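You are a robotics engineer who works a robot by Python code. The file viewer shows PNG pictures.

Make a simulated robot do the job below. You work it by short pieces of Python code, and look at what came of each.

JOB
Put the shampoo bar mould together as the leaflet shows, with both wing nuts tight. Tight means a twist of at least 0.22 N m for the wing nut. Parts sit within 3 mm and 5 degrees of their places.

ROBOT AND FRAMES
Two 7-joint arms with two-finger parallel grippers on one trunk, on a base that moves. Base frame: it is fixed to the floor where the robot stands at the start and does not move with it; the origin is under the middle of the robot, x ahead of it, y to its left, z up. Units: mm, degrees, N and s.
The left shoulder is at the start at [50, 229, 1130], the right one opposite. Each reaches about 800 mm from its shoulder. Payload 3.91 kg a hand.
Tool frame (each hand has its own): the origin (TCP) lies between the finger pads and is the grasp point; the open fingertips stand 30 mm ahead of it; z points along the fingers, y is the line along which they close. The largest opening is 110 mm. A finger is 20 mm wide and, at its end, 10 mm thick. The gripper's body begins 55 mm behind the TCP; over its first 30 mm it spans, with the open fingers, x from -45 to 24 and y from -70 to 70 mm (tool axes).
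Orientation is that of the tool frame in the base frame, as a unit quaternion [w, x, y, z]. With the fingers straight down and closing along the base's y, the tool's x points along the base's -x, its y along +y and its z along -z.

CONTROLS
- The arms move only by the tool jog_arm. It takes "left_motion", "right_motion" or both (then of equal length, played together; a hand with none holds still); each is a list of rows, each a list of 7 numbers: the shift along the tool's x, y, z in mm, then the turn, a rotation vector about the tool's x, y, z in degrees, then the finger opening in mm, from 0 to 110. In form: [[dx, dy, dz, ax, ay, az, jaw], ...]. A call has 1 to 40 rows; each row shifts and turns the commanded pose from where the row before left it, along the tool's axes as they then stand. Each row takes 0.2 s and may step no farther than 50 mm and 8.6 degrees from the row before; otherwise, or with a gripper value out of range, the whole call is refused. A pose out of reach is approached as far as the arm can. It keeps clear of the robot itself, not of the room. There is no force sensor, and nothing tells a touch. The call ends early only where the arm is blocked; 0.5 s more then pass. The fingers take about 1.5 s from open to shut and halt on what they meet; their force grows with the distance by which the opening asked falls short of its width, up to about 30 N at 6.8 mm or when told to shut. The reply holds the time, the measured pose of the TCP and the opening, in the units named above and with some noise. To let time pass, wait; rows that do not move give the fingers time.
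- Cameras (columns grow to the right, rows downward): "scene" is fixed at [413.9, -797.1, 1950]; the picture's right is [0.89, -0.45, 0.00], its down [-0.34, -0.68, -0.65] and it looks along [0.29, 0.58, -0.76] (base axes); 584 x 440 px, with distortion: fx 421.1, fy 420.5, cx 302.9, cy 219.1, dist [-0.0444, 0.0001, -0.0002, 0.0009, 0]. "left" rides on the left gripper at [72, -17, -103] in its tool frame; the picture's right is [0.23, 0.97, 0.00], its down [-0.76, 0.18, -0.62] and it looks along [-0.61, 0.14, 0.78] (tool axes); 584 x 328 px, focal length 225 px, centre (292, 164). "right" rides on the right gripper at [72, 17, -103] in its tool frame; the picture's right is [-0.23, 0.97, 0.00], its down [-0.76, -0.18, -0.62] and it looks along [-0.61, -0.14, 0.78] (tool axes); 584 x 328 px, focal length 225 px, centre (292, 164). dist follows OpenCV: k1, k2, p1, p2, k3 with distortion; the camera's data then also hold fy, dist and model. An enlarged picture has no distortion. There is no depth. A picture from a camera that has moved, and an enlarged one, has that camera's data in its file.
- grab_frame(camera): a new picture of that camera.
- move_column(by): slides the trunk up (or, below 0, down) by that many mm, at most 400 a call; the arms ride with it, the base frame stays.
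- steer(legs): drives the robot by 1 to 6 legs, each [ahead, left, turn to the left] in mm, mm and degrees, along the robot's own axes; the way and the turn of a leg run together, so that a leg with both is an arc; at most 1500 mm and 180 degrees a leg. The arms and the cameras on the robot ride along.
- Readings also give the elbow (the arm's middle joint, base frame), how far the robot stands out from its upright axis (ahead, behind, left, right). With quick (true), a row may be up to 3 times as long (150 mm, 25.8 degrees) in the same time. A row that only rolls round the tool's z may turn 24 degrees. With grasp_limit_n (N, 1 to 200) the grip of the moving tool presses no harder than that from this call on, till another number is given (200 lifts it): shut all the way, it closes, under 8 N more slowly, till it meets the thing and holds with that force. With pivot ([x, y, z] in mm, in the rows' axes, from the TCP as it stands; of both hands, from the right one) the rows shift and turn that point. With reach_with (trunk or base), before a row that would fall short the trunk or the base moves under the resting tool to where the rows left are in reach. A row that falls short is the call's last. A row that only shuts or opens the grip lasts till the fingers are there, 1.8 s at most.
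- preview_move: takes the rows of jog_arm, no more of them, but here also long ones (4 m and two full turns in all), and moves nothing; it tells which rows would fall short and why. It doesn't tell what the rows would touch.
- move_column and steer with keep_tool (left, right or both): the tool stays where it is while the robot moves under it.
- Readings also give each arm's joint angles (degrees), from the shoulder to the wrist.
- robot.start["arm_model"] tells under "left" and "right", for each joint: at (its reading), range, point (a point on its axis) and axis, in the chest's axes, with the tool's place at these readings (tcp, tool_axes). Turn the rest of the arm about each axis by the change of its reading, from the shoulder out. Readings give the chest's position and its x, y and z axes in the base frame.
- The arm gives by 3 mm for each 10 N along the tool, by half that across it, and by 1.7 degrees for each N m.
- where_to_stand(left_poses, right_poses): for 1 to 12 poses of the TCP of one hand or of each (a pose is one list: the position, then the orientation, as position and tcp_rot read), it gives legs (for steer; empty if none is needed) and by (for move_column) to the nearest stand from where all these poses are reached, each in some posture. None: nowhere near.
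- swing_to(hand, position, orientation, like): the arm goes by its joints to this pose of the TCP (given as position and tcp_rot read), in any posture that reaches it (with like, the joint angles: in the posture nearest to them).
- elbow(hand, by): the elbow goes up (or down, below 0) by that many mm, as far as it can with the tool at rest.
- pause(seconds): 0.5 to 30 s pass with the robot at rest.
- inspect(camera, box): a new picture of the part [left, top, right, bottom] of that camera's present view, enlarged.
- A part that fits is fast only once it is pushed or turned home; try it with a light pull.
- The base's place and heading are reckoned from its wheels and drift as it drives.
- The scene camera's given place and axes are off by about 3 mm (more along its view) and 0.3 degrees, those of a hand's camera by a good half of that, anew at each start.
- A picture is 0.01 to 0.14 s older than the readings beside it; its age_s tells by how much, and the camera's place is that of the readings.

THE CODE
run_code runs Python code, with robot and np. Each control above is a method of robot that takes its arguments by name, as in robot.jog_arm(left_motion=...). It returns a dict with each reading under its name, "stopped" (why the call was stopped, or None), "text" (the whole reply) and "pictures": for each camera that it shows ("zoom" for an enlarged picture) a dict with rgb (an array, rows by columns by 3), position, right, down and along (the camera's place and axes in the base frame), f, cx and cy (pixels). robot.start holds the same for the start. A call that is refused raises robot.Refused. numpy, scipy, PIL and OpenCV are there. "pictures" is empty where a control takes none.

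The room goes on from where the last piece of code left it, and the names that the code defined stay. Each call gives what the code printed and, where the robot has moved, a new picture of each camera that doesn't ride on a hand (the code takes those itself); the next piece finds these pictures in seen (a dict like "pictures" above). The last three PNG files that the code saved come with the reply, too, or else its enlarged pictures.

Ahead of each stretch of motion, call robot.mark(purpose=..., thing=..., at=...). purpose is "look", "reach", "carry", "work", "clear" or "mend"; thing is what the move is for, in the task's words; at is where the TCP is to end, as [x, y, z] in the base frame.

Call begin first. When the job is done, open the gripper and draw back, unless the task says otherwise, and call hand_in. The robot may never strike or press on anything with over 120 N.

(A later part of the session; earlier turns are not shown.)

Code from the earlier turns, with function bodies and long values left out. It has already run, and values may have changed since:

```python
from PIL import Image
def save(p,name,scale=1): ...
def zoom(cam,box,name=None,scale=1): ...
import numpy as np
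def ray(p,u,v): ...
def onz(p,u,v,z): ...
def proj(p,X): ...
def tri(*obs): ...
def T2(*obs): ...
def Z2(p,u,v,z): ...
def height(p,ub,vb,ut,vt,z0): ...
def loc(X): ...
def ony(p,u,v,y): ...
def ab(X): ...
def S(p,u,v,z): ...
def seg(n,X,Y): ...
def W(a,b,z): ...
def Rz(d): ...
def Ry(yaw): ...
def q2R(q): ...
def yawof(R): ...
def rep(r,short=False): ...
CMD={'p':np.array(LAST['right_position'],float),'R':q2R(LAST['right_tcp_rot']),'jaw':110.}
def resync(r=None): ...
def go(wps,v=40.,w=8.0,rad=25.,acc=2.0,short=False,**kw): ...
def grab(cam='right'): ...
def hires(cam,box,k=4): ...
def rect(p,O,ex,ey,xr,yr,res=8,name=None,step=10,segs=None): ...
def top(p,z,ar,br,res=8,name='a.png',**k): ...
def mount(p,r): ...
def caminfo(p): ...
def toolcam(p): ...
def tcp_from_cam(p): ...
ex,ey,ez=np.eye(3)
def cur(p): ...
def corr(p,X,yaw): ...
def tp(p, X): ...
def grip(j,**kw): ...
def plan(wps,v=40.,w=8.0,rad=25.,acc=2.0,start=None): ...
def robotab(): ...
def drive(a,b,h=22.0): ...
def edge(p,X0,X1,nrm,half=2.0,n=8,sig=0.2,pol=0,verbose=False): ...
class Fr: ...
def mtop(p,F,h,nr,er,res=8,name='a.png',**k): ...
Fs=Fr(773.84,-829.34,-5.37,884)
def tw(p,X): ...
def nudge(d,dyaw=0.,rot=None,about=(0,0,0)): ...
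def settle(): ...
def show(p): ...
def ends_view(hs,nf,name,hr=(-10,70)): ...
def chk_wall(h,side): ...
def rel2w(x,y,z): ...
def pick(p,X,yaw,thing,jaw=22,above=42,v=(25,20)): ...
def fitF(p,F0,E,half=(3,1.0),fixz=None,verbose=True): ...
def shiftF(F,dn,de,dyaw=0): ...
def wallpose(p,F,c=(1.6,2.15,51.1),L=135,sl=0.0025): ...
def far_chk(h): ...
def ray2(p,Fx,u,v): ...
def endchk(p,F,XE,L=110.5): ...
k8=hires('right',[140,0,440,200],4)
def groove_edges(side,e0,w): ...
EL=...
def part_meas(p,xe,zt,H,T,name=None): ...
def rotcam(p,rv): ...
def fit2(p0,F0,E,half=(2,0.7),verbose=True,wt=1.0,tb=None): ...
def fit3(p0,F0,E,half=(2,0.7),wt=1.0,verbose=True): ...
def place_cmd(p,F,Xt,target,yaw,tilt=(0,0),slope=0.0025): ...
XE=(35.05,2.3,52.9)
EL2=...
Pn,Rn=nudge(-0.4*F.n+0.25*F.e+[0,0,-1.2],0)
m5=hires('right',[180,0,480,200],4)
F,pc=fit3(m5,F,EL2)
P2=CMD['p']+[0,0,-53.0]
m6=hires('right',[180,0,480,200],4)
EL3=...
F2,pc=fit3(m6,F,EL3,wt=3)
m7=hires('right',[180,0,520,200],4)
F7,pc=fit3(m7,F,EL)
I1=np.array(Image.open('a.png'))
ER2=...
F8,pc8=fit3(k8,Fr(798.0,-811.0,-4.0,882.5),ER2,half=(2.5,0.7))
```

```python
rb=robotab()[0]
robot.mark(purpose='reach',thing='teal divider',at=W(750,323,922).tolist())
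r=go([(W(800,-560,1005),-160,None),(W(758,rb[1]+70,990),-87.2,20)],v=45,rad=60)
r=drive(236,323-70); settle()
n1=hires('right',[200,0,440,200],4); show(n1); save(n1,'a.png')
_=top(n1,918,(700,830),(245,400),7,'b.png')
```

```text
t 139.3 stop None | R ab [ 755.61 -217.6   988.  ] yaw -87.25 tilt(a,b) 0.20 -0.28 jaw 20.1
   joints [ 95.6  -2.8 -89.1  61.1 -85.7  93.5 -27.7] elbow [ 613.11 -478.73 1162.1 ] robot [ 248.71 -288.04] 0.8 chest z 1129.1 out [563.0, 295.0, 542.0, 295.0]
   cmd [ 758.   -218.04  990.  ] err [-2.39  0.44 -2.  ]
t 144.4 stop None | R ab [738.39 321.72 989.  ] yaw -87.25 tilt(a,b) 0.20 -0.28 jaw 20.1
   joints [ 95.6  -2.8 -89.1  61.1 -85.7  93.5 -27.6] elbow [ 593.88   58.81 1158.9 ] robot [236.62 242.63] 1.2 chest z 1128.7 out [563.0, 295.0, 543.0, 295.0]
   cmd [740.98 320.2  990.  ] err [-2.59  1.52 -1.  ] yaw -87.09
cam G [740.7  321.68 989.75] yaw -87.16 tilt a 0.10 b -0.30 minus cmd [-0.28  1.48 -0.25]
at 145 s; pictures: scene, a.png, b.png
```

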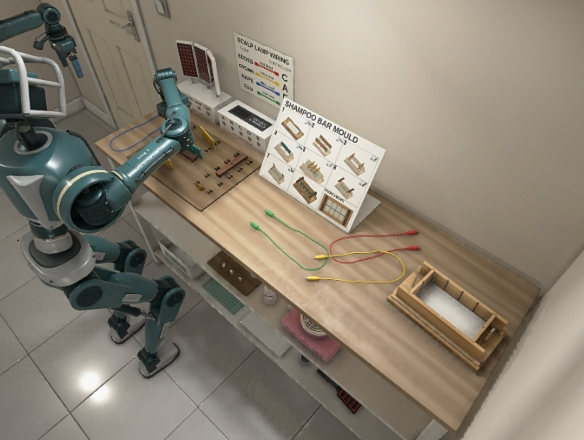

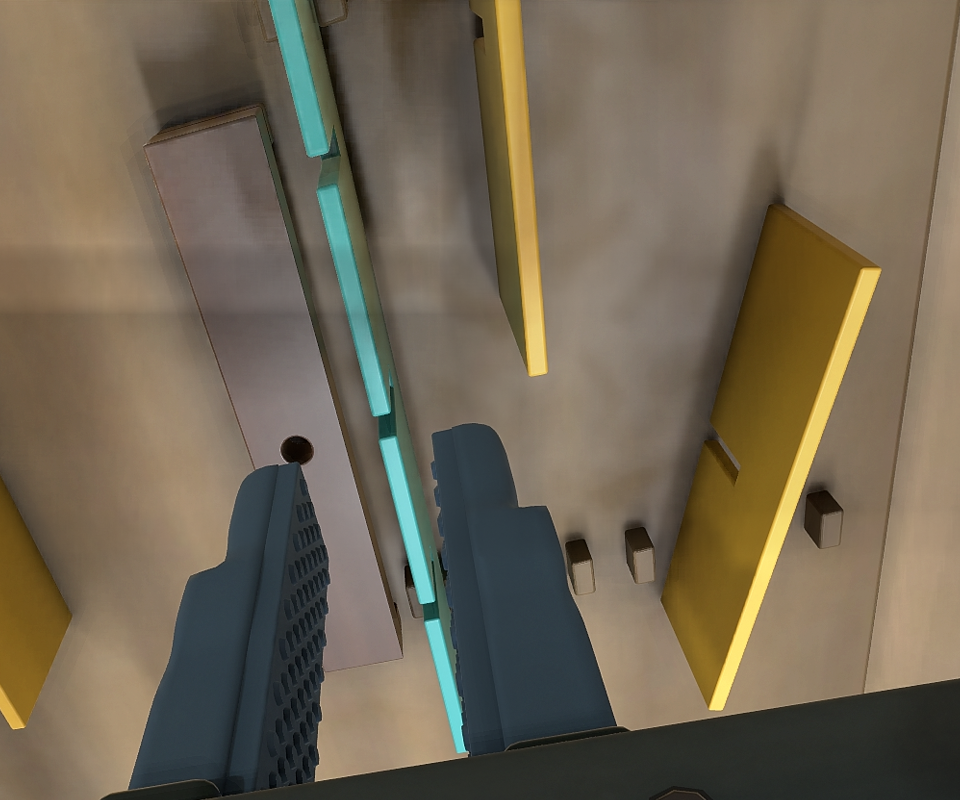

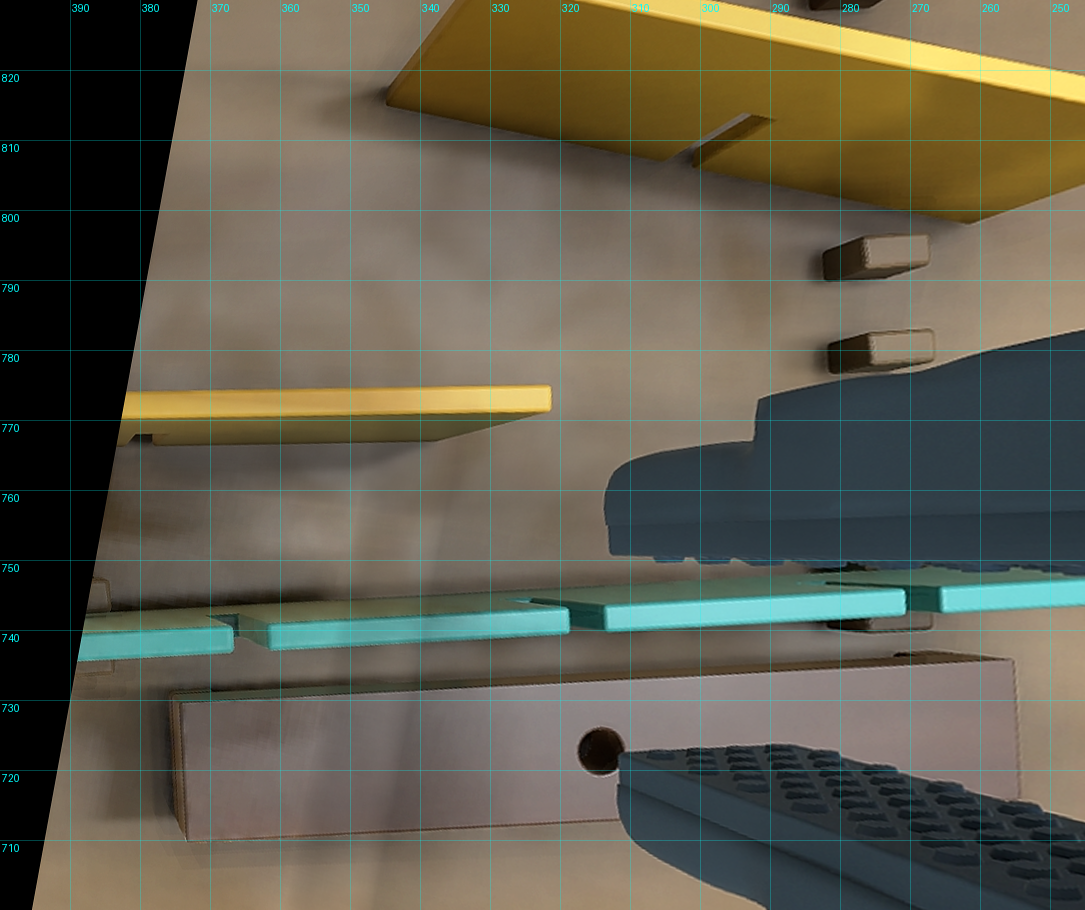

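```python
r=pick(n1,W(741.7,315.6,921.5),-86.65,'teal divider',20,above=45,v=(25,18))
n2=hires('right',[220,0,400,200],4); show(n2)
_=rect(toolcam(n2),np.array([0,0,4.5]),ey,ex,(-35,35),(-25,70),8,'b.png',step=5)
```

```text
t 146.3 stop None | R ab [739.64 313.88 919.7 ] yaw -86.68 tilt(a,b) 0.20 -0.28 jaw 20.1
   cmd [741.98 314.12 921.75] err [-2.34 -0.24 -2.05]
cam G [744.08 315.3  921.91] yaw -86.67 tilt a 0.12 b -0.42 minus cmd [2.09 1.18 0.16]
at 146 s; pictures: scene, b.png
```

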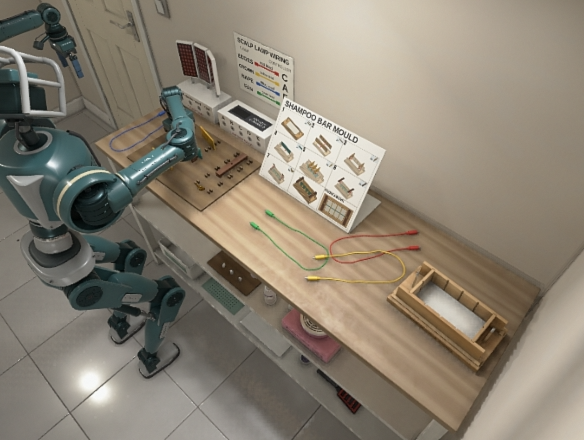

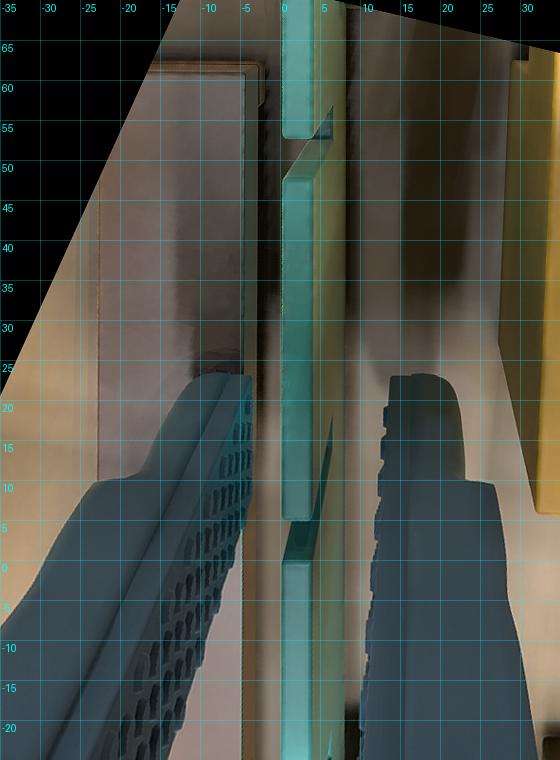

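```python
r=grip(0)
robot.mark(purpose='carry',thing='teal divider',at=W(812,-806,941).tolist())
r=go([(CMD['p']+[0,0,20],None,None),(CMD['p']+[0,0,112],None,None)],v=[10,30],short=True)
n3=hires('right',[220,0,400,200],4)
_=rect(toolcam(n3),np.array([0,0,5.8]),ey,ex,(-35,35),(-25,70),8,'b.png',step=5)
assert r['right_opening']>1.5
r=drive(256,-370)
assert r['right_opening']>1.5 and not r['stopped']
r=go([(W(812,-806,1032),-93.1,None)],v=42); settle()
n4=hires('right',[160,0,460,200],4); show(n4); save(n4,'a.png',0.9)
_=mtop(n4,F,55,(-75,80),(-125,80),5.5,'c.png')
```

```text
t 147.1 stop None | R ab [739.58 314.01 919.7 ] yaw -86.68 tilt(a,b) 0.20 -0.28 jaw 3.7
t 149.2 stop None | R ab [ 738.96  316.21 1031.3 ] yaw -86.58 tilt(a,b) 0.11 -0.35 jaw 3.7
   cmd [ 741.98  314.12 1033.75] err [-3.02  2.09 -2.45]
t 154.8 stop None | R ab [ 758.59 -294.3  1032.7 ] yaw -86.42 tilt(a,b) 0.11 -0.35 jaw 3.7
   joints [ 99.6  -2.6 -86.7  59.7 -83.4  97.4 -29.2] elbow [ 613.84 -552.48 1182.1 ] robot [ 252.54 -365.3 ] 1.6 chest z 1128.6 out [564.0, 295.0, 542.0, 295.0]
   cmd [ 758.17 -294.58 1033.75] err [ 0.42  0.28 -1.05] yaw -86.36
t 158.2 stop None | R ab [ 810.95 -805.65 1031.5 ] yaw -93.20 tilt(a,b) 0.34 -0.33 jaw 3.7
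   joints [ 99.6  52.4 -88.1  58.3 -90.4 100.7 -79.5] elbow [ 515.18 -823.34 1165.6 ] robot [ 252.47 -364.95] 1.6 chest z 1130.5 out [605.0, 295.0, 542.0, 522.0]
   cmd [ 812. -806. 1032.] err [-1.05  0.35 -0.5 ]
cam G [ 814.39 -802.45 1032.58] yaw -93.20 tilt a 0.32 b -0.38 minus cmd [2.39 3.55 0.58]
at 159 s; pictures: scene, b.png, a.png, c.png
```

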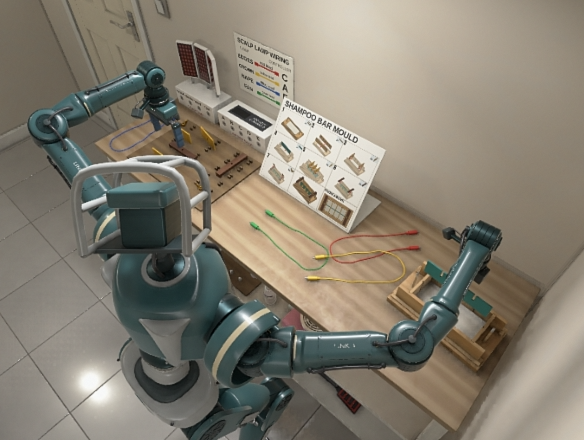

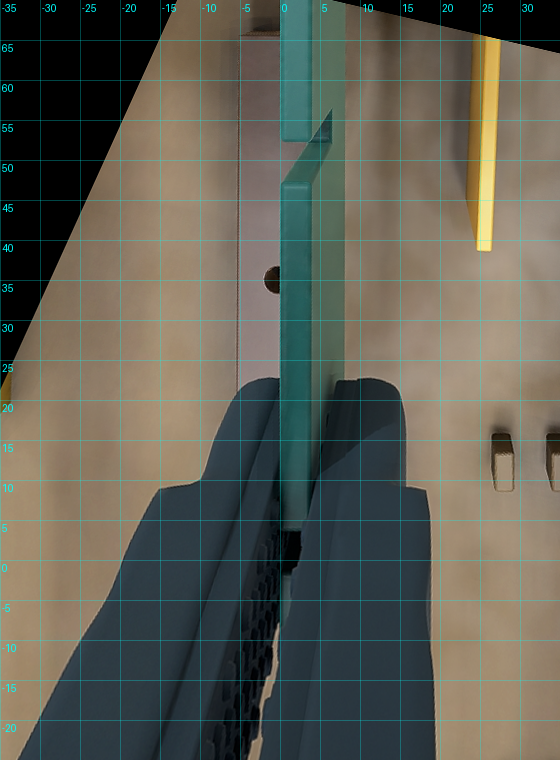

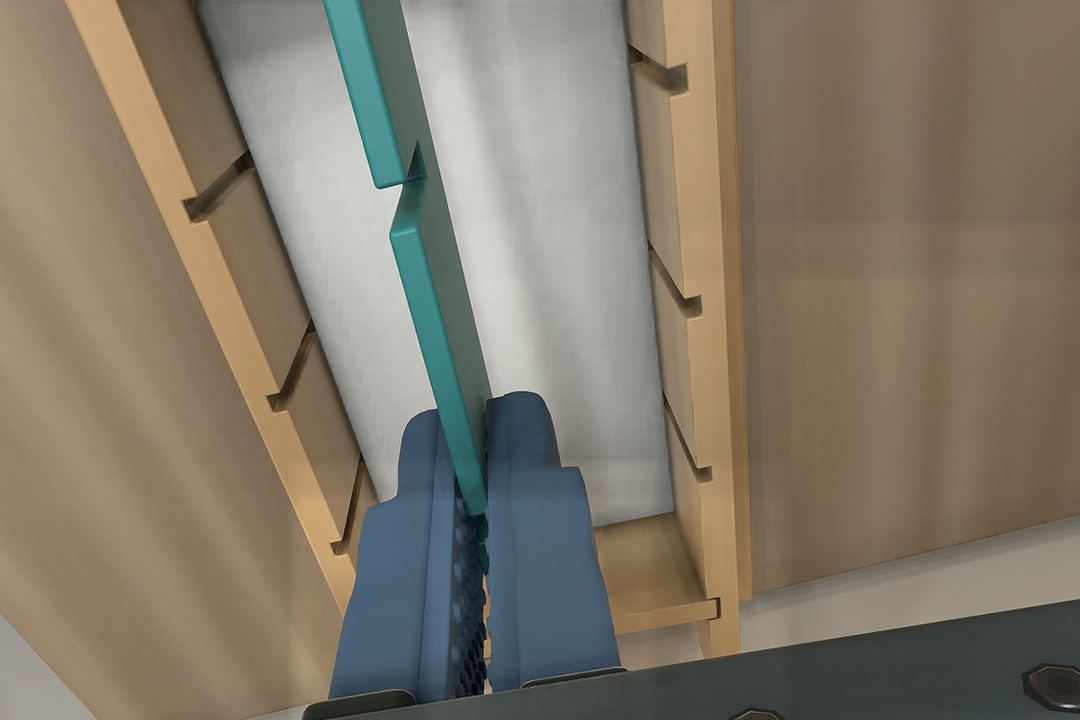

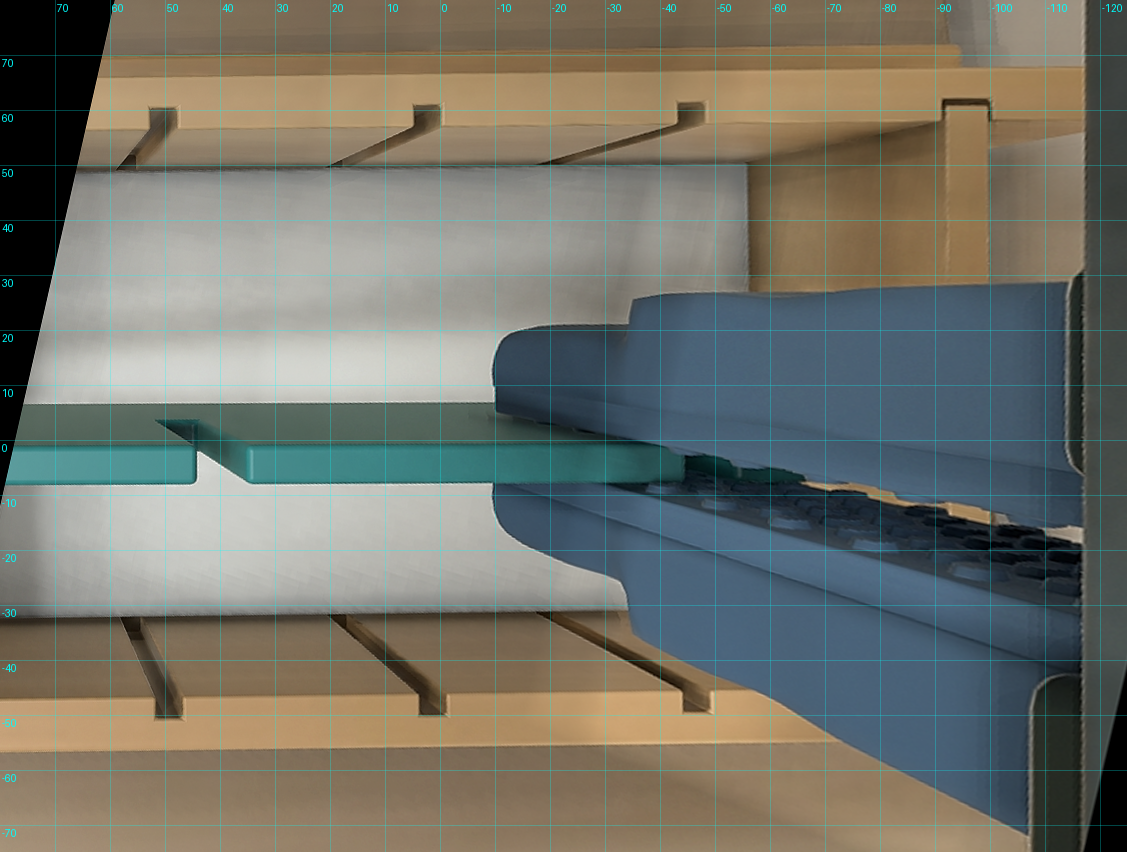

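```python
F=shiftF(F,5.6,2.0,0.62)
EM=[((52.3,5,55),(52.3,44,55),(1,0,0),0),((52.3,-44,55),(52.3,-5,55),(1,0,0),0),((-62.3,-50,55),(-62.3,55,55),(1,0,0),0),((-52.3,5,55),(-52.3,44,55),(1,0,0),0),
   ((-51.5,-55,5),(-51.5,55,5),(1,0,0),1),((51.5,-55,5),(51.5,45,5),(1,0,0),-1)]+sum([groove_edges(s,e0,5) for s in (1,-1) for e0 in (-48.5,0,48.5)],[])
F,pc=fit3(n4,F,EM,half=(1.5,0.7))
t=toolcam(n4); zt=5.8
print('top y0',edge(t,(24,0.1,zt),(45,0.1,zt),ey,1),edge(t,(55,0.1,zt),(68,0.1,zt),ey,1))
for H in (48,50): print('bot y1',edge(t,(6,4,zt+H),(66,4,zt+H),ey,1))
print('slots',[ (x+edge(t,(x,0.6,zt),(x,y1,zt),ex,1,n=3)[:2]).round(2) for x,y1 in ((52.4,3.4),(47.2,3.4),(3.9,2.2),(-1.4,1.0))])
XT=np.array([1.3,2.1,54.])
m,dy=wallpose(pc,F,XT,97.5); print(dy)
hs=hires('scene',[380,250,515,380],6)
_=rect(hs,Fs(m[0]-2,0,0),Fs.e,ez,(125,-125),(40,150),4.6,'a.png',step=10)
_=rect(t,np.array([0,0,zt]),ey,ex,(-10,15),(-10,60),14,'b.png',step=5)
```

```text
Fr(810.07,-811.52,-2.926,881.65) tilt [ 0.36 -0.15] res rms 0.07 worst [(2, 0.18), (2, 0.13), (3, -0.13)]
top y0 [-0.13 -0.1   0.01] [-0.09 -0.06  0.01]
bot y1 [0.08 0.24 0.01]
bot y1 [-0.07  0.07  0.02]
slots [array([52.2, 52.2]), array([48.24, 46.62]), array([3.72, 3.6 ]), array([-1.52, -1.52])]
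bottom centre [ 2.98  9.14 97.2 ] ends [  3.7  106.64  96.33] [  2.26 -88.35  98.07]
-0.42209804365269715
at 159 s; pictures: a.png, b.png
```

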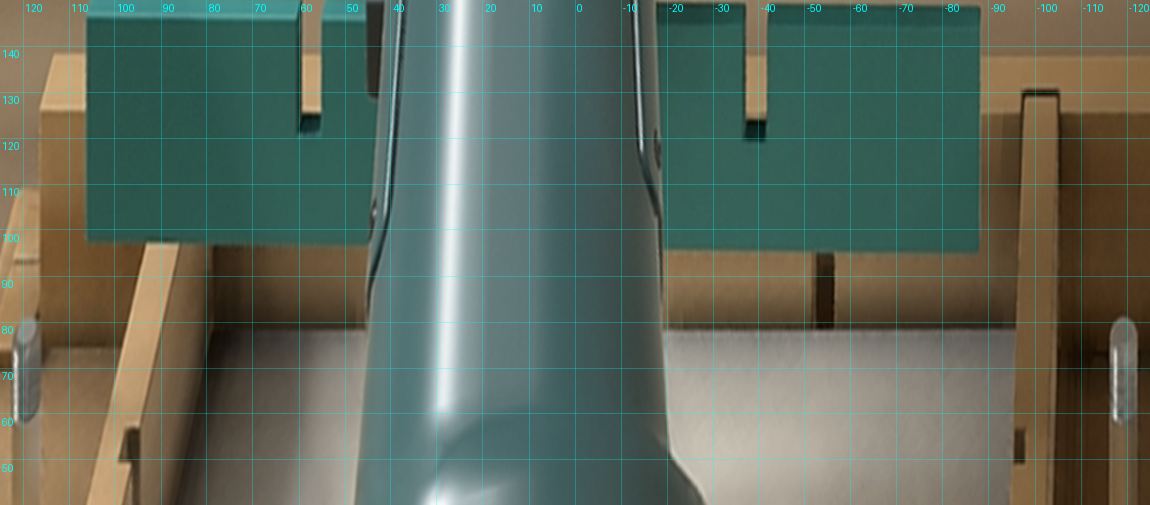

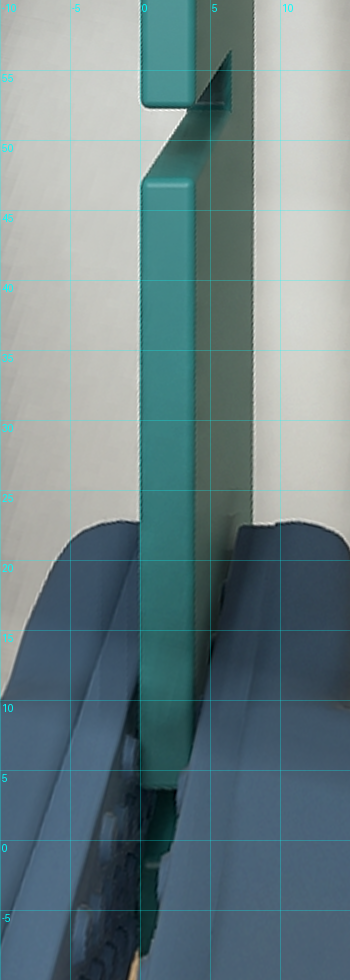

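```python
XT=np.array([1.3,2.05,54.8])
m,dy=wallpose(pc,F,XT,97.2)
Pn,Rn=nudge((-0.2-m[0])*F.n+(-0.1-m[1])*F.e+[0,0,58.5-m[2]],-dy-0.1,about=XT)
robot.mark(purpose='carry',thing='teal divider',at=(Pn-[0,0,53]).tolist())
r=go([(Pn+[0,0,14],Rn,None),(Pn,None,None)],v=[15,8],rad=10,short=True); settle()
n5=hires('right',[140,0,480,200],4); show(n5)
EM2=[((52.3,5,55),(52.3,44,55),(1,0,0),0),((52.3,-44,55),(52.3,-5,55),(1,0,0),0),((-62.3,-40,55),(-62.3,55,55),(1,0,0),0),((-52.3,5,55),(-52.3,44,55),(1,0,0),0),
   ((-51.5,-40,5),(-51.5,55,5),(1,0,0),1),((51.5,-55,5),(51.5,40,5),(1,0,0),-1)]+sum([groove_edges(s,e0,5) for s,e0 in ((1,-48.5),(1,0),(1,48.5),(-1,0),(-1,48.5))],[])
F,pc=fit3(n5,F,EM2,half=(2.5,1.2,0.7)); m,dy=wallpose(pc,F,XT,97.2); print(dy)
hs=hires('scene',[380,250,515,380],6)
def teal_view(hs,name,n0=-2.2,hr=(40,80)):
    rect(hs,Fs(n0,0,0),Fs.e,ez,(115,80),hr,15,name,step=5); I1=np.array(Image.open(name))
    rect(hs,Fs(n0,0,0),Fs.e,ez,(-80,-115),hr,15,name,step=5); Image.fromarray(np.hstack([I1,np.array(Image.open(name))])).save(name)
teal_view(hs,'a.png')
```

```text
bottom centre [ 2.93  9.13 96.4 ] ends [  3.65 106.33  95.53] [  2.21 -88.06  97.27]
t 160.3 stop None | R ab [ 808.02 -813.96  995.5 ] yaw -92.62 tilt(a,b) 0.34 -0.32 jaw 3.7
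   cmd [ 808.41 -815.07  994.1 ] err [-0.39  1.11  1.4 ]
cam G [ 811.   -812.8   997.25] yaw -92.57 tilt a 0.28 b -0.36 minus cmd [2.59 2.27 3.15]
Fr(810.29,-812.94,-2.838,883.97) tilt [ 0.42 -0.16] res rms 0.10 worst [(5, -0.78), (2, 0.13), (3, -0.12)]
bottom centre [-0.41  0.01 58.78] ends [-0.62 97.21 57.93] [ -0.19 -97.18  59.63]
0.12680770964508278
at 161 s; pictures: scene, a.png
```

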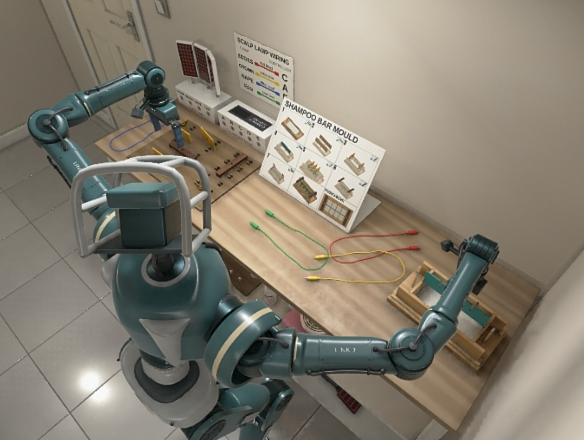

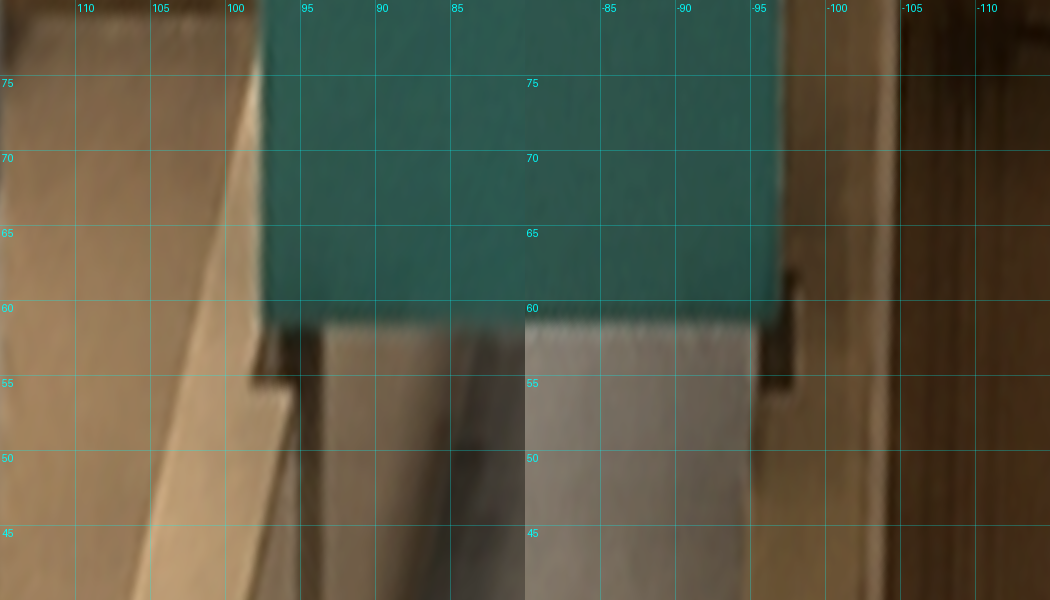

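```python
Pn,Rn=nudge(0.22*F.n-0.1*F.e+[0,0,-1.2],0)
r=go([(Pn,Rn,None),(Pn+[0,0,-6.5],None,None)],v=[1.0,2.5],rad=0.1,short=True); settle()
n6=hires('right',[140,0,480,200],4); show(n6)
F,pc=fit3(n6,F,EM2,half=(2.5,1.2,0.7)); m,dy=wallpose(pc,F,XT,97.2); print(dy)
hs=hires('scene',[380,250,515,380],6); teal_view(hs,'a.png')
```

```text
t 162.2 stop None | R ab [ 807.54 -814.09  988.8 ] yaw -92.62 tilt(a,b) 0.34 -0.32 jaw 3.7
   cmd [ 808.62 -815.19  986.4 ] err [-1.08  1.1   2.4 ]
cam G [ 811.09 -813.51  989.51] yaw -92.76 tilt a 0.26 b -0.40 minus cmd [2.47 1.67 3.11]
Fr(810.08,-812.90,-3.019,882.91) tilt [ 0.42 -0.15] res rms 0.09 worst [(5, -0.7), (2, 0.14), (14, 0.2)]
bottom centre [-0.08 -0.73 52.08] ends [-0.28 96.47 51.18] [  0.12 -97.93  52.98]
0.11901414625878463
at 163 s; pictures: scene, a.png
```

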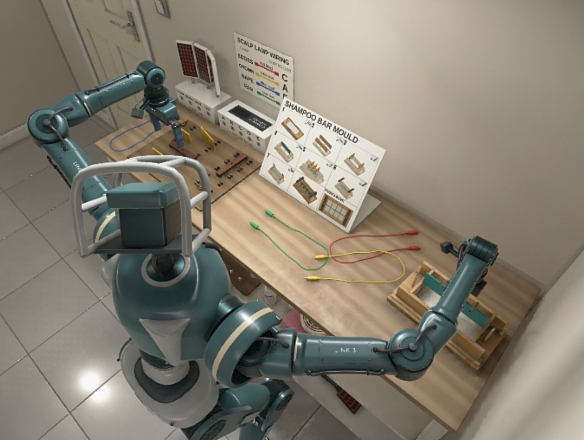

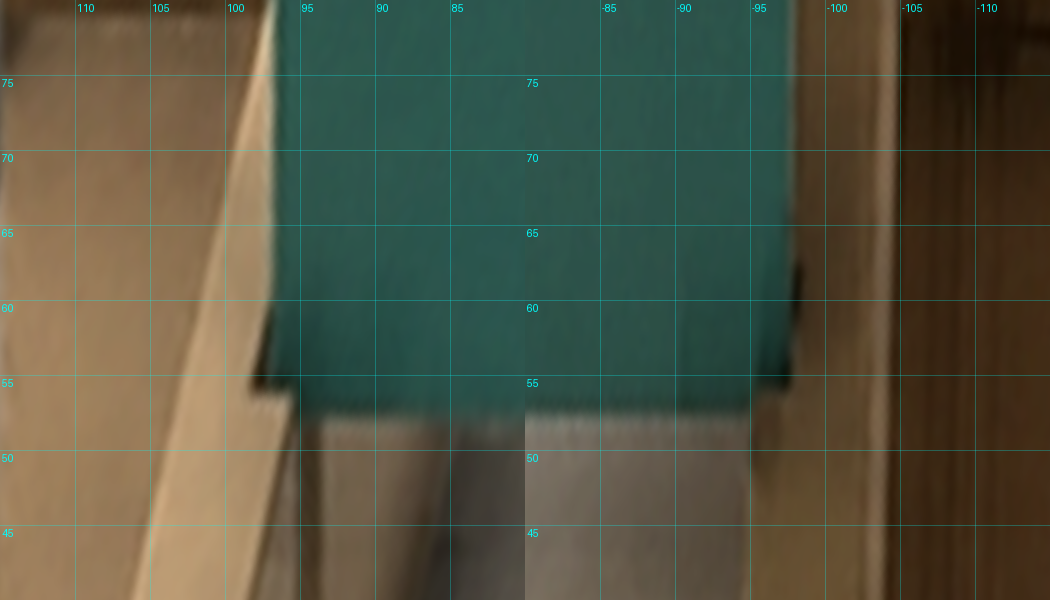

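```python
P1_=CMD['p']+[0,0,-38]+0.3*F.e; P2=P1_+[0,0,-10.0]
r=go([(P1_,None,None),(P2,None,None)],v=[8,3.5],rad=0.1,short=True); settle()
n7=hires('right',[100,0,520,200],4); show(n7); save(n7,'a.png',0.7)
EM3=[((52.3,5,55),(52.3,44,55),(1,0,0),0),((-62.3,-10,55),(-62.3,44,55),(1,0,0),0),((-52.3,5,55),(-52.3,44,55),(1,0,0),0),((-51.5,-30,5),(-51.5,55,5),(1,0,0),1)]+sum([groove_edges(s,e0,5) for s,e0 in ((1,0),(1,48.5),(-1,0),(-1,48.5))],[])
F,pc=fit3(n7,F,EM3,half=(2.5,1.2,0.7)); m,dy=wallpose(pc,F,XT,97.2); print(dy)
hs=hires('scene',[380,250,515,380],6); teal_view(hs,'b.png')
```

```text
t 164.8 stop None | R ab [ 808.58 -814.18  941.7 ] yaw -92.62 tilt(a,b) 0.44 -0.26 jaw 3.7
   cmd [ 808.64 -814.89  938.4 ] err [-0.06  0.7   3.3 ]
cam G [ 811.85 -813.62  942.86] yaw -92.71 tilt a 0.41 b -0.47 minus cmd [3.21 1.27 4.46]
Fr(811.04,-812.69,-2.974,882.60) tilt [ 0.46 -0.14] res rms 0.07 worst [(9, -0.27), (9, -0.25), (2, -0.11)]
bottom centre [-0.23 -1.11  5.76] ends [-0.43 96.08  4.75] [ -0.03 -98.3    6.77]
0.11696465524003138
at 165 s; pictures: scene, a.png, b.png
```

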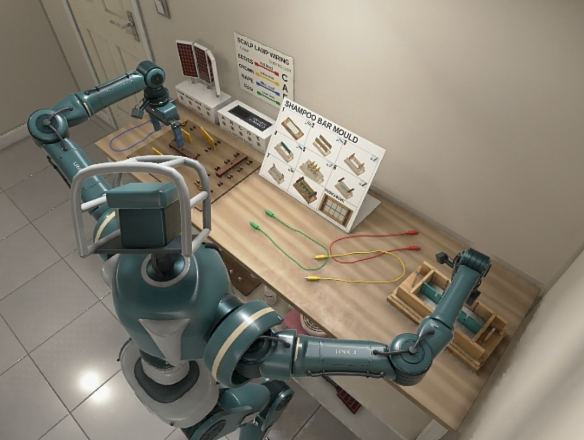

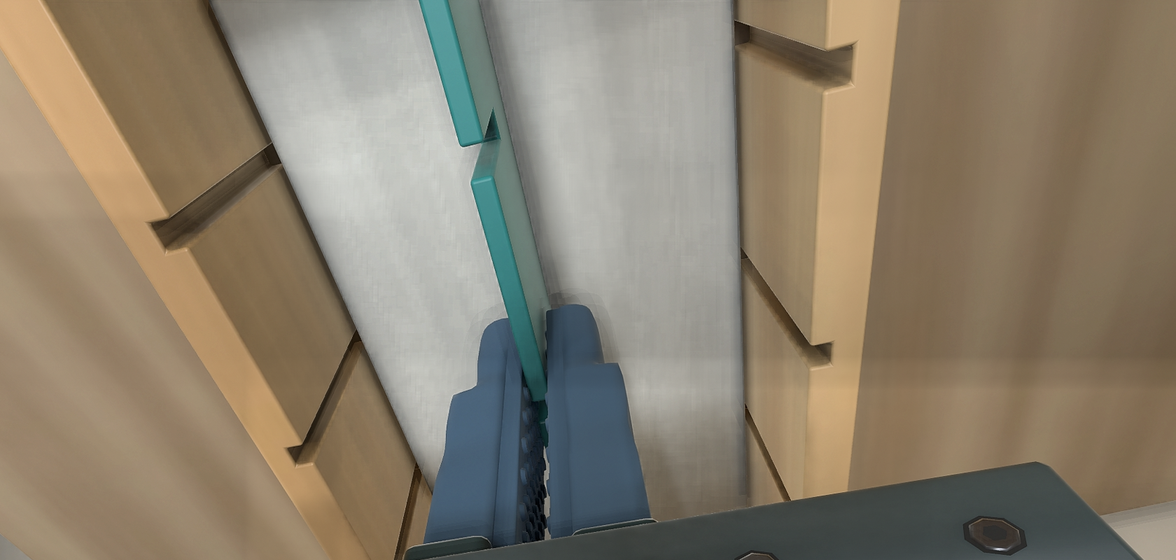

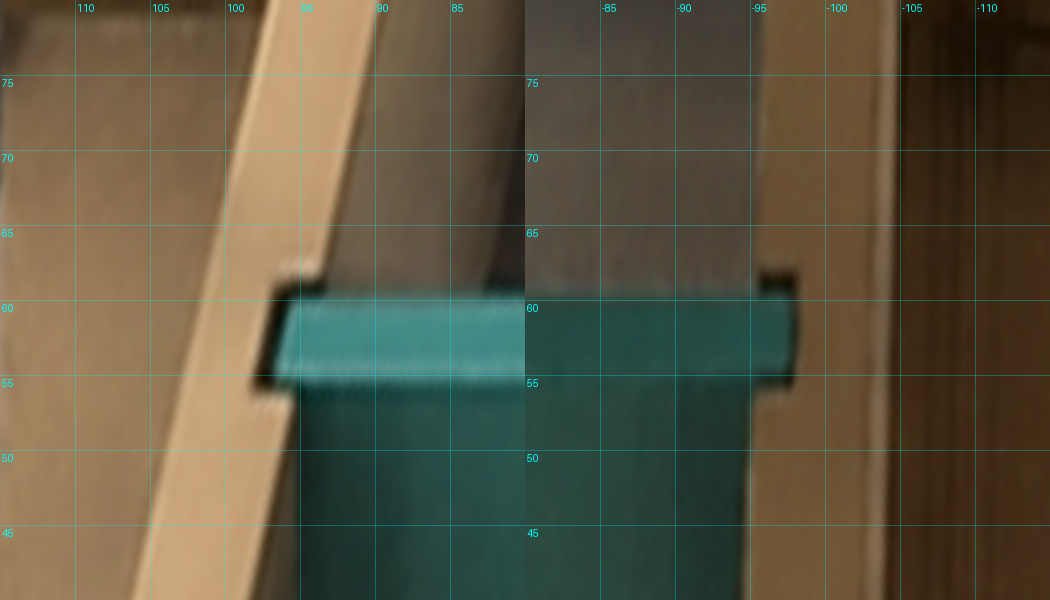

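```python
def slots(pc,F,es=(48.5,0),n0=-0.2):
    out=[]
    for e0 in es:
        o=[edge(pc,F(n0-1.2,e0+s*2.55,54.7),F(n0+(1.2 if e0>20 else -0.2),e0+s*2.55,54.7),F.e,1.6,n=3)[:2].mean() for s in (-1,1)]; out.append(np.round(o,2))
    return out
print(slots(pc,F))
Pn,Rn=nudge(0.7*F.e+[0,0,1.2],0)
robot.mark(purpose='work',thing='teal divider',at=Pn.tolist())
r=go([(Pn,Rn,None)],v=2,short=True); settle()
n8=hires('right',[100,0,520,200],4); show(n8)
F,pc=fit3(n8,F,EM3,half=(2.5,1.2,0.7)); m,dy=wallpose(pc,F,XT,97.2); print(slots(pc,F))
_=mtop(pc,F,55,(-65,65),(-15,65),8,'a.png',step=5)
hs=hires('scene',[380,250,515,380],6); teal_view(hs,'b.png')
```

```text
[array([-0.72, -0.65]), array([-0.77, -0.83])]
t 166.2 stop None | R ab [ 808.26 -813.63  941.7 ] yaw -92.62 tilt(a,b) 0.44 -0.26 jaw 3.7
   cmd [ 808.68 -814.19  939.6 ] err [-0.41  0.56  2.1 ]
cam G [ 810.1  -812.87  942.77] yaw -92.78 tilt a 0.23 b -0.43 minus cmd [1.42 1.32 3.16]
Fr(809.40,-812.91,-3.020,882.52) tilt [ 0.42 -0.15] res rms 0.07 worst [(9, -0.29), (9, -0.24), (10, 0.24)]
bottom centre [-0.45 -0.14  5.74] ends [-0.61 97.05  4.77] [ -0.29 -97.34   6.71]
[array([0.24, 0.31]), array([0.28, 0.13])]
at 167 s; pictures: scene, a.png, b.png
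```

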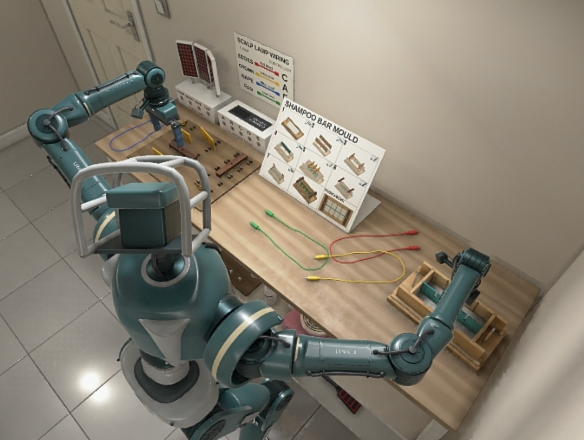

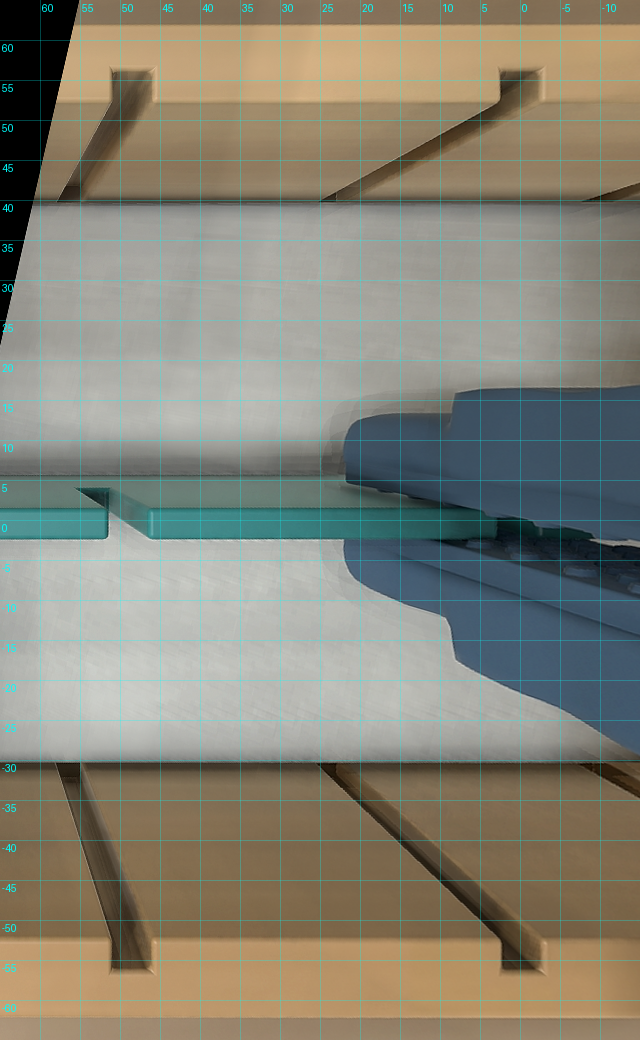

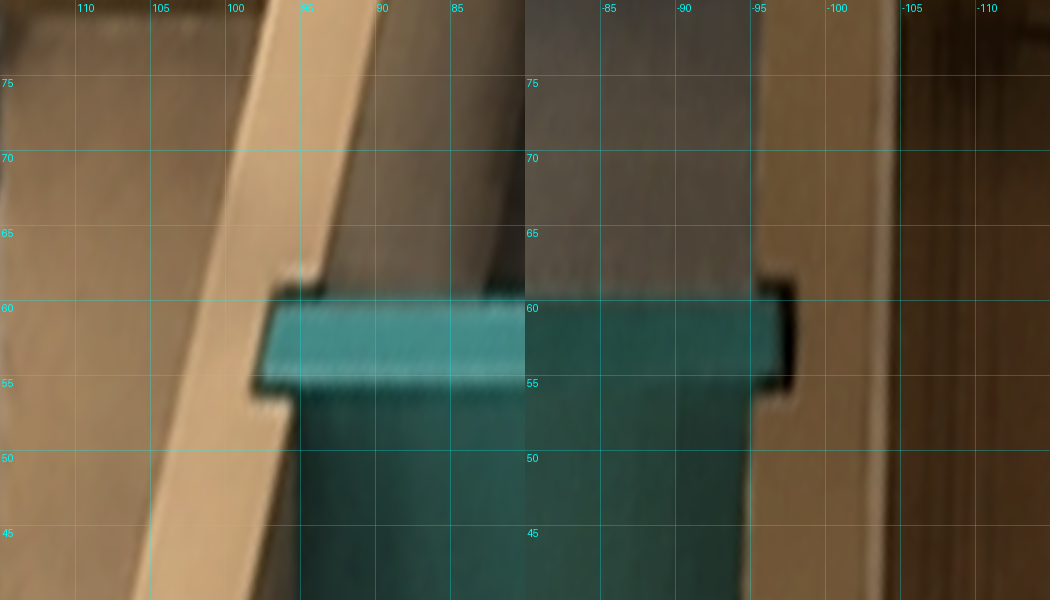

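```python
robot.mark(purpose='clear',thing='teal divider',at=(CMD['p']+[0,0,70]).tolist())
r=grip(20)
r=go([(CMD['p']+[0,0,70],None,None)],v=25,short=True)
n9=hires('right',[140,0,480,200],4)
F,pc=fit3(n9,F,EM2,half=(2.5,1.2,0.7)); print(slots(pc,F))
rb=robotab()[0]
robot.mark(purpose='reach',thing='first yellow divider',at=W(630,328,920).tolist())
r=go([(W(760,-600,1005),None,None),(W(650,rb[1]+110,988),-88.5,None)],v=45,rad=60)
r=drive(232,328-110); settle()
y1=hires('right',[200,0,440,200],4); show(y1); save(y1,'a.png')
_=top(y1,917,(590,700),(240,400),7,'b.png')
```

```text
t 167.5 stop None | R ab [ 807.69 -813.18  942.6 ] yaw -92.62 tilt(a,b) 0.19 -0.29 jaw 19.6
t 168.9 stop None | R ab [ 807.08 -812.82 1011.2 ] yaw -92.78 tilt(a,b) 0.19 -0.29 jaw 19.6
   cmd [ 808.68 -814.19 1009.6 ] err [-1.6   1.36  1.6 ]
Fr(809.24,-813.78,-2.897,883.51) tilt [ 0.42 -0.18] res rms 0.07 worst [(2, 0.17), (5, -0.62), (3, -0.13)]
[array([0.24, 0.6 ]), array([0.27, 0.4 ])]
t 172.5 stop None | R ab [ 648.98 -253.79  985.3 ] yaw -88.59 tilt(a,b) 0.13 -0.19 jaw 19.6
   joints [ 94.8  -2.6 -87.5  82.8 -85.6  93.1  -4.2] elbow [ 614.85 -549.43 1158.8 ] robot [ 252.47 -364.95] 1.6 chest z 1132.3 out [456.0, 295.0, 542.0, 295.0]
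   cmd [ 650.   -254.99  988.  ] err [-1.02  1.2  -2.7 ]
t 178.2 stop None | R ab [631.77 330.39 985.1 ] yaw -88.17 tilt(a,b) 0.13 -0.19 jaw 19.6
   joints [ 94.8  -2.6 -87.5  82.9 -85.6  93.1  -4.3] elbow [ 599.6    32.67 1158.5 ] robot [237.03 216.15] 1.9 chest z 1130.6 out [456.0, 295.0, 542.0, 295.0]
   cmd [631.01 330.86 988.  ] err [ 0.76 -0.47 -2.9 ] yaw -88.03
cam G [633.27 333.29 986.19] yaw -88.19 tilt a 0.16 b -0.19 minus cmd [ 2.25  2.43 -1.81]
at 179 s; pictures: scene, a.png, b.png
```

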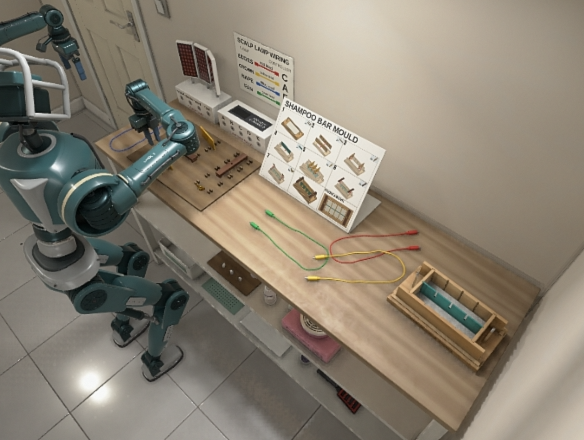

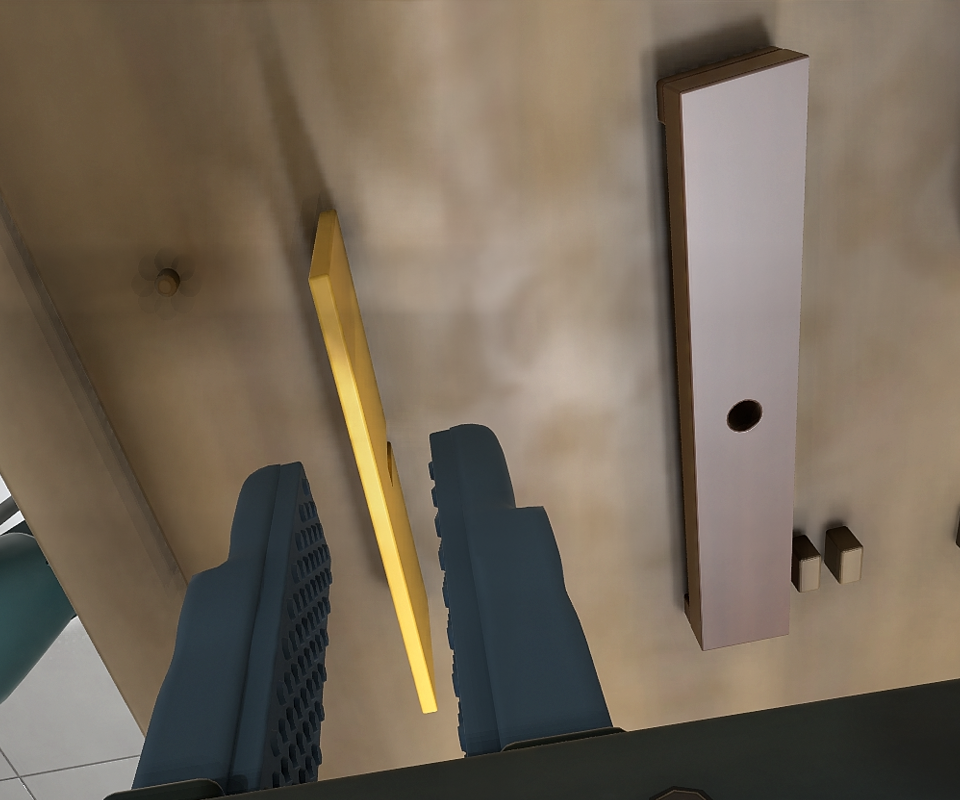

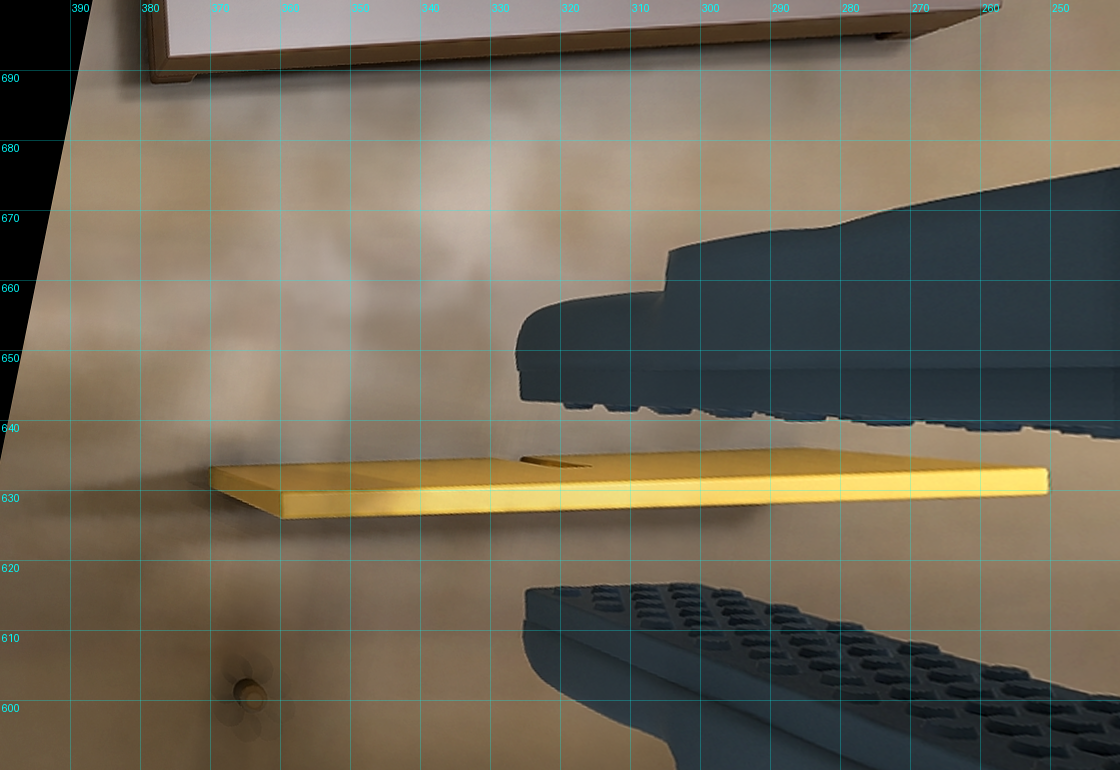

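```python
r=pick(y1,W(628.9,324.2,918.5),-88.1,'first yellow divider',20,above=45,v=(25,18))
y2=hires('right',[220,0,400,200],4); show(y2)
_=rect(toolcam(y2),np.array([0,0,3]),ey,ex,(-25,25),(-25,60),8,'b.png',step=5)
```

```text
t 180.3 stop None | R ab [625.19 322.37 919.2 ] yaw -88.17 tilt(a,b) 0.13 -0.19 jaw 19.6
   cmd [626.65 321.77 920.31] err [-1.46  0.6  -1.11]
cam G [628.88 323.46 918.29] yaw -88.22 tilt a 0.05 b -0.24 minus cmd [ 2.24  1.68 -2.01]
at 180 s; pictures: scene, b.png
```

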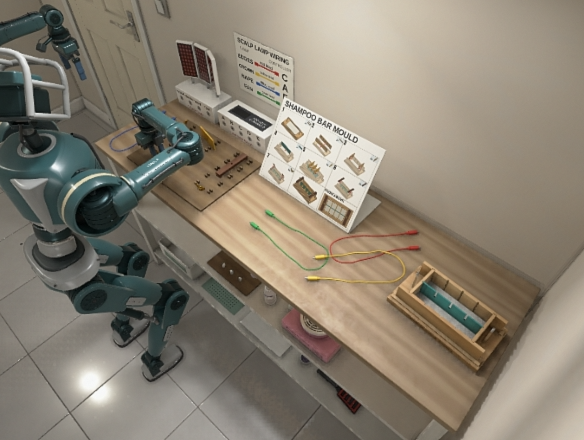

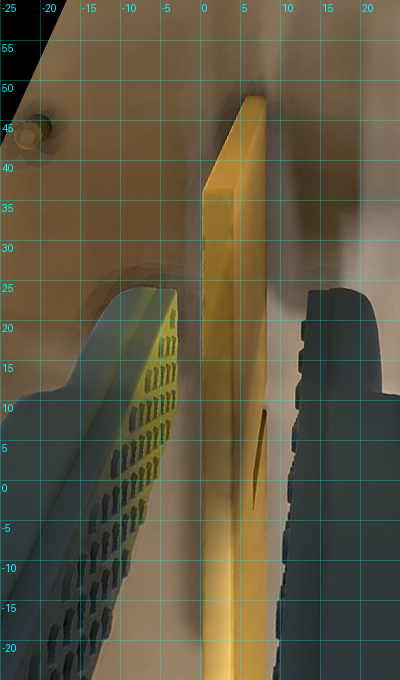

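```python
r=grip(0)
robot.mark(purpose='carry',thing='first yellow divider',at=W(832,-861,938).tolist())
r=go([(CMD['p']+[0,0,20],None,None),(CMD['p']+[0,0,110],None,None)],v=[10,30],short=True)
assert r['right_opening']>1.5
r=drive(257,-405,24)
assert r['right_opening']>1.5 and not r['stopped']
r=go([(W(790,-620,1030),-150,None),(W(830,-858,1015),-182.3,None)],v=42,rad=60); settle()
y3=hires('right',[140,0,480,200],4); show(y3); save(y3,'a.png',0.8)
_=mtop(y3,F,55,(-70,85),(-135,40),6.5,'c.png')
```

```text
t 181.0 stop None | R ab [625.09 322.41 919.1 ] yaw -88.17 tilt(a,b) 0.13 -0.19 jaw 3.4
t 182.8 stop None | R ab [ 625.21  322.15 1027.8 ] yaw -88.17 tilt(a,b) 0.04 -0.25 jaw 3.4
   cmd [ 626.65  321.77 1030.31] err [-1.44  0.38 -2.51]
t 188.8 stop None | R ab [ 649.67 -306.27 1028.2 ] yaw -88.08 tilt(a,b) 0.07 -0.09 jaw 3.4
   joints [ 98.7  -1.2 -84.   84.1 -82.   96.8  -3.7] elbow [ 619.7  -602.84 1182.3 ] robot [ 259.18 -415.87] 2.1 chest z 1131.6 out [451.0, 295.0, 542.0, 295.0]
   cmd [ 648.13 -307.9  1030.31] err [ 1.54  1.62 -2.11] yaw -87.77
t 192.4 stop None | R ab [ 827.93 -857.05 1013.5 ] yaw -182.66 tilt(a,b) 0.14 0.09 jaw 3.4
   joints [ 97.2  51.4 -88.2  54.1 -90.6  98.6   7.4] elbow [ 529.93 -864.25 1157.8 ] robot [ 259.15 -415.97] 2.1 chest z 1131.7 out [654.0, 295.0, 542.0, 522.0]
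   cmd [ 830. -858. 1015.] err [-2.07  0.95 -1.5 ]
cam G [ 828.12 -859.23 1015.  ] yaw -182.55 tilt a 0.10 b 0.08 minus cmd [-1.88 -1.23 -0.  ]
at 193 s; pictures: scene, a.png, c.png
```

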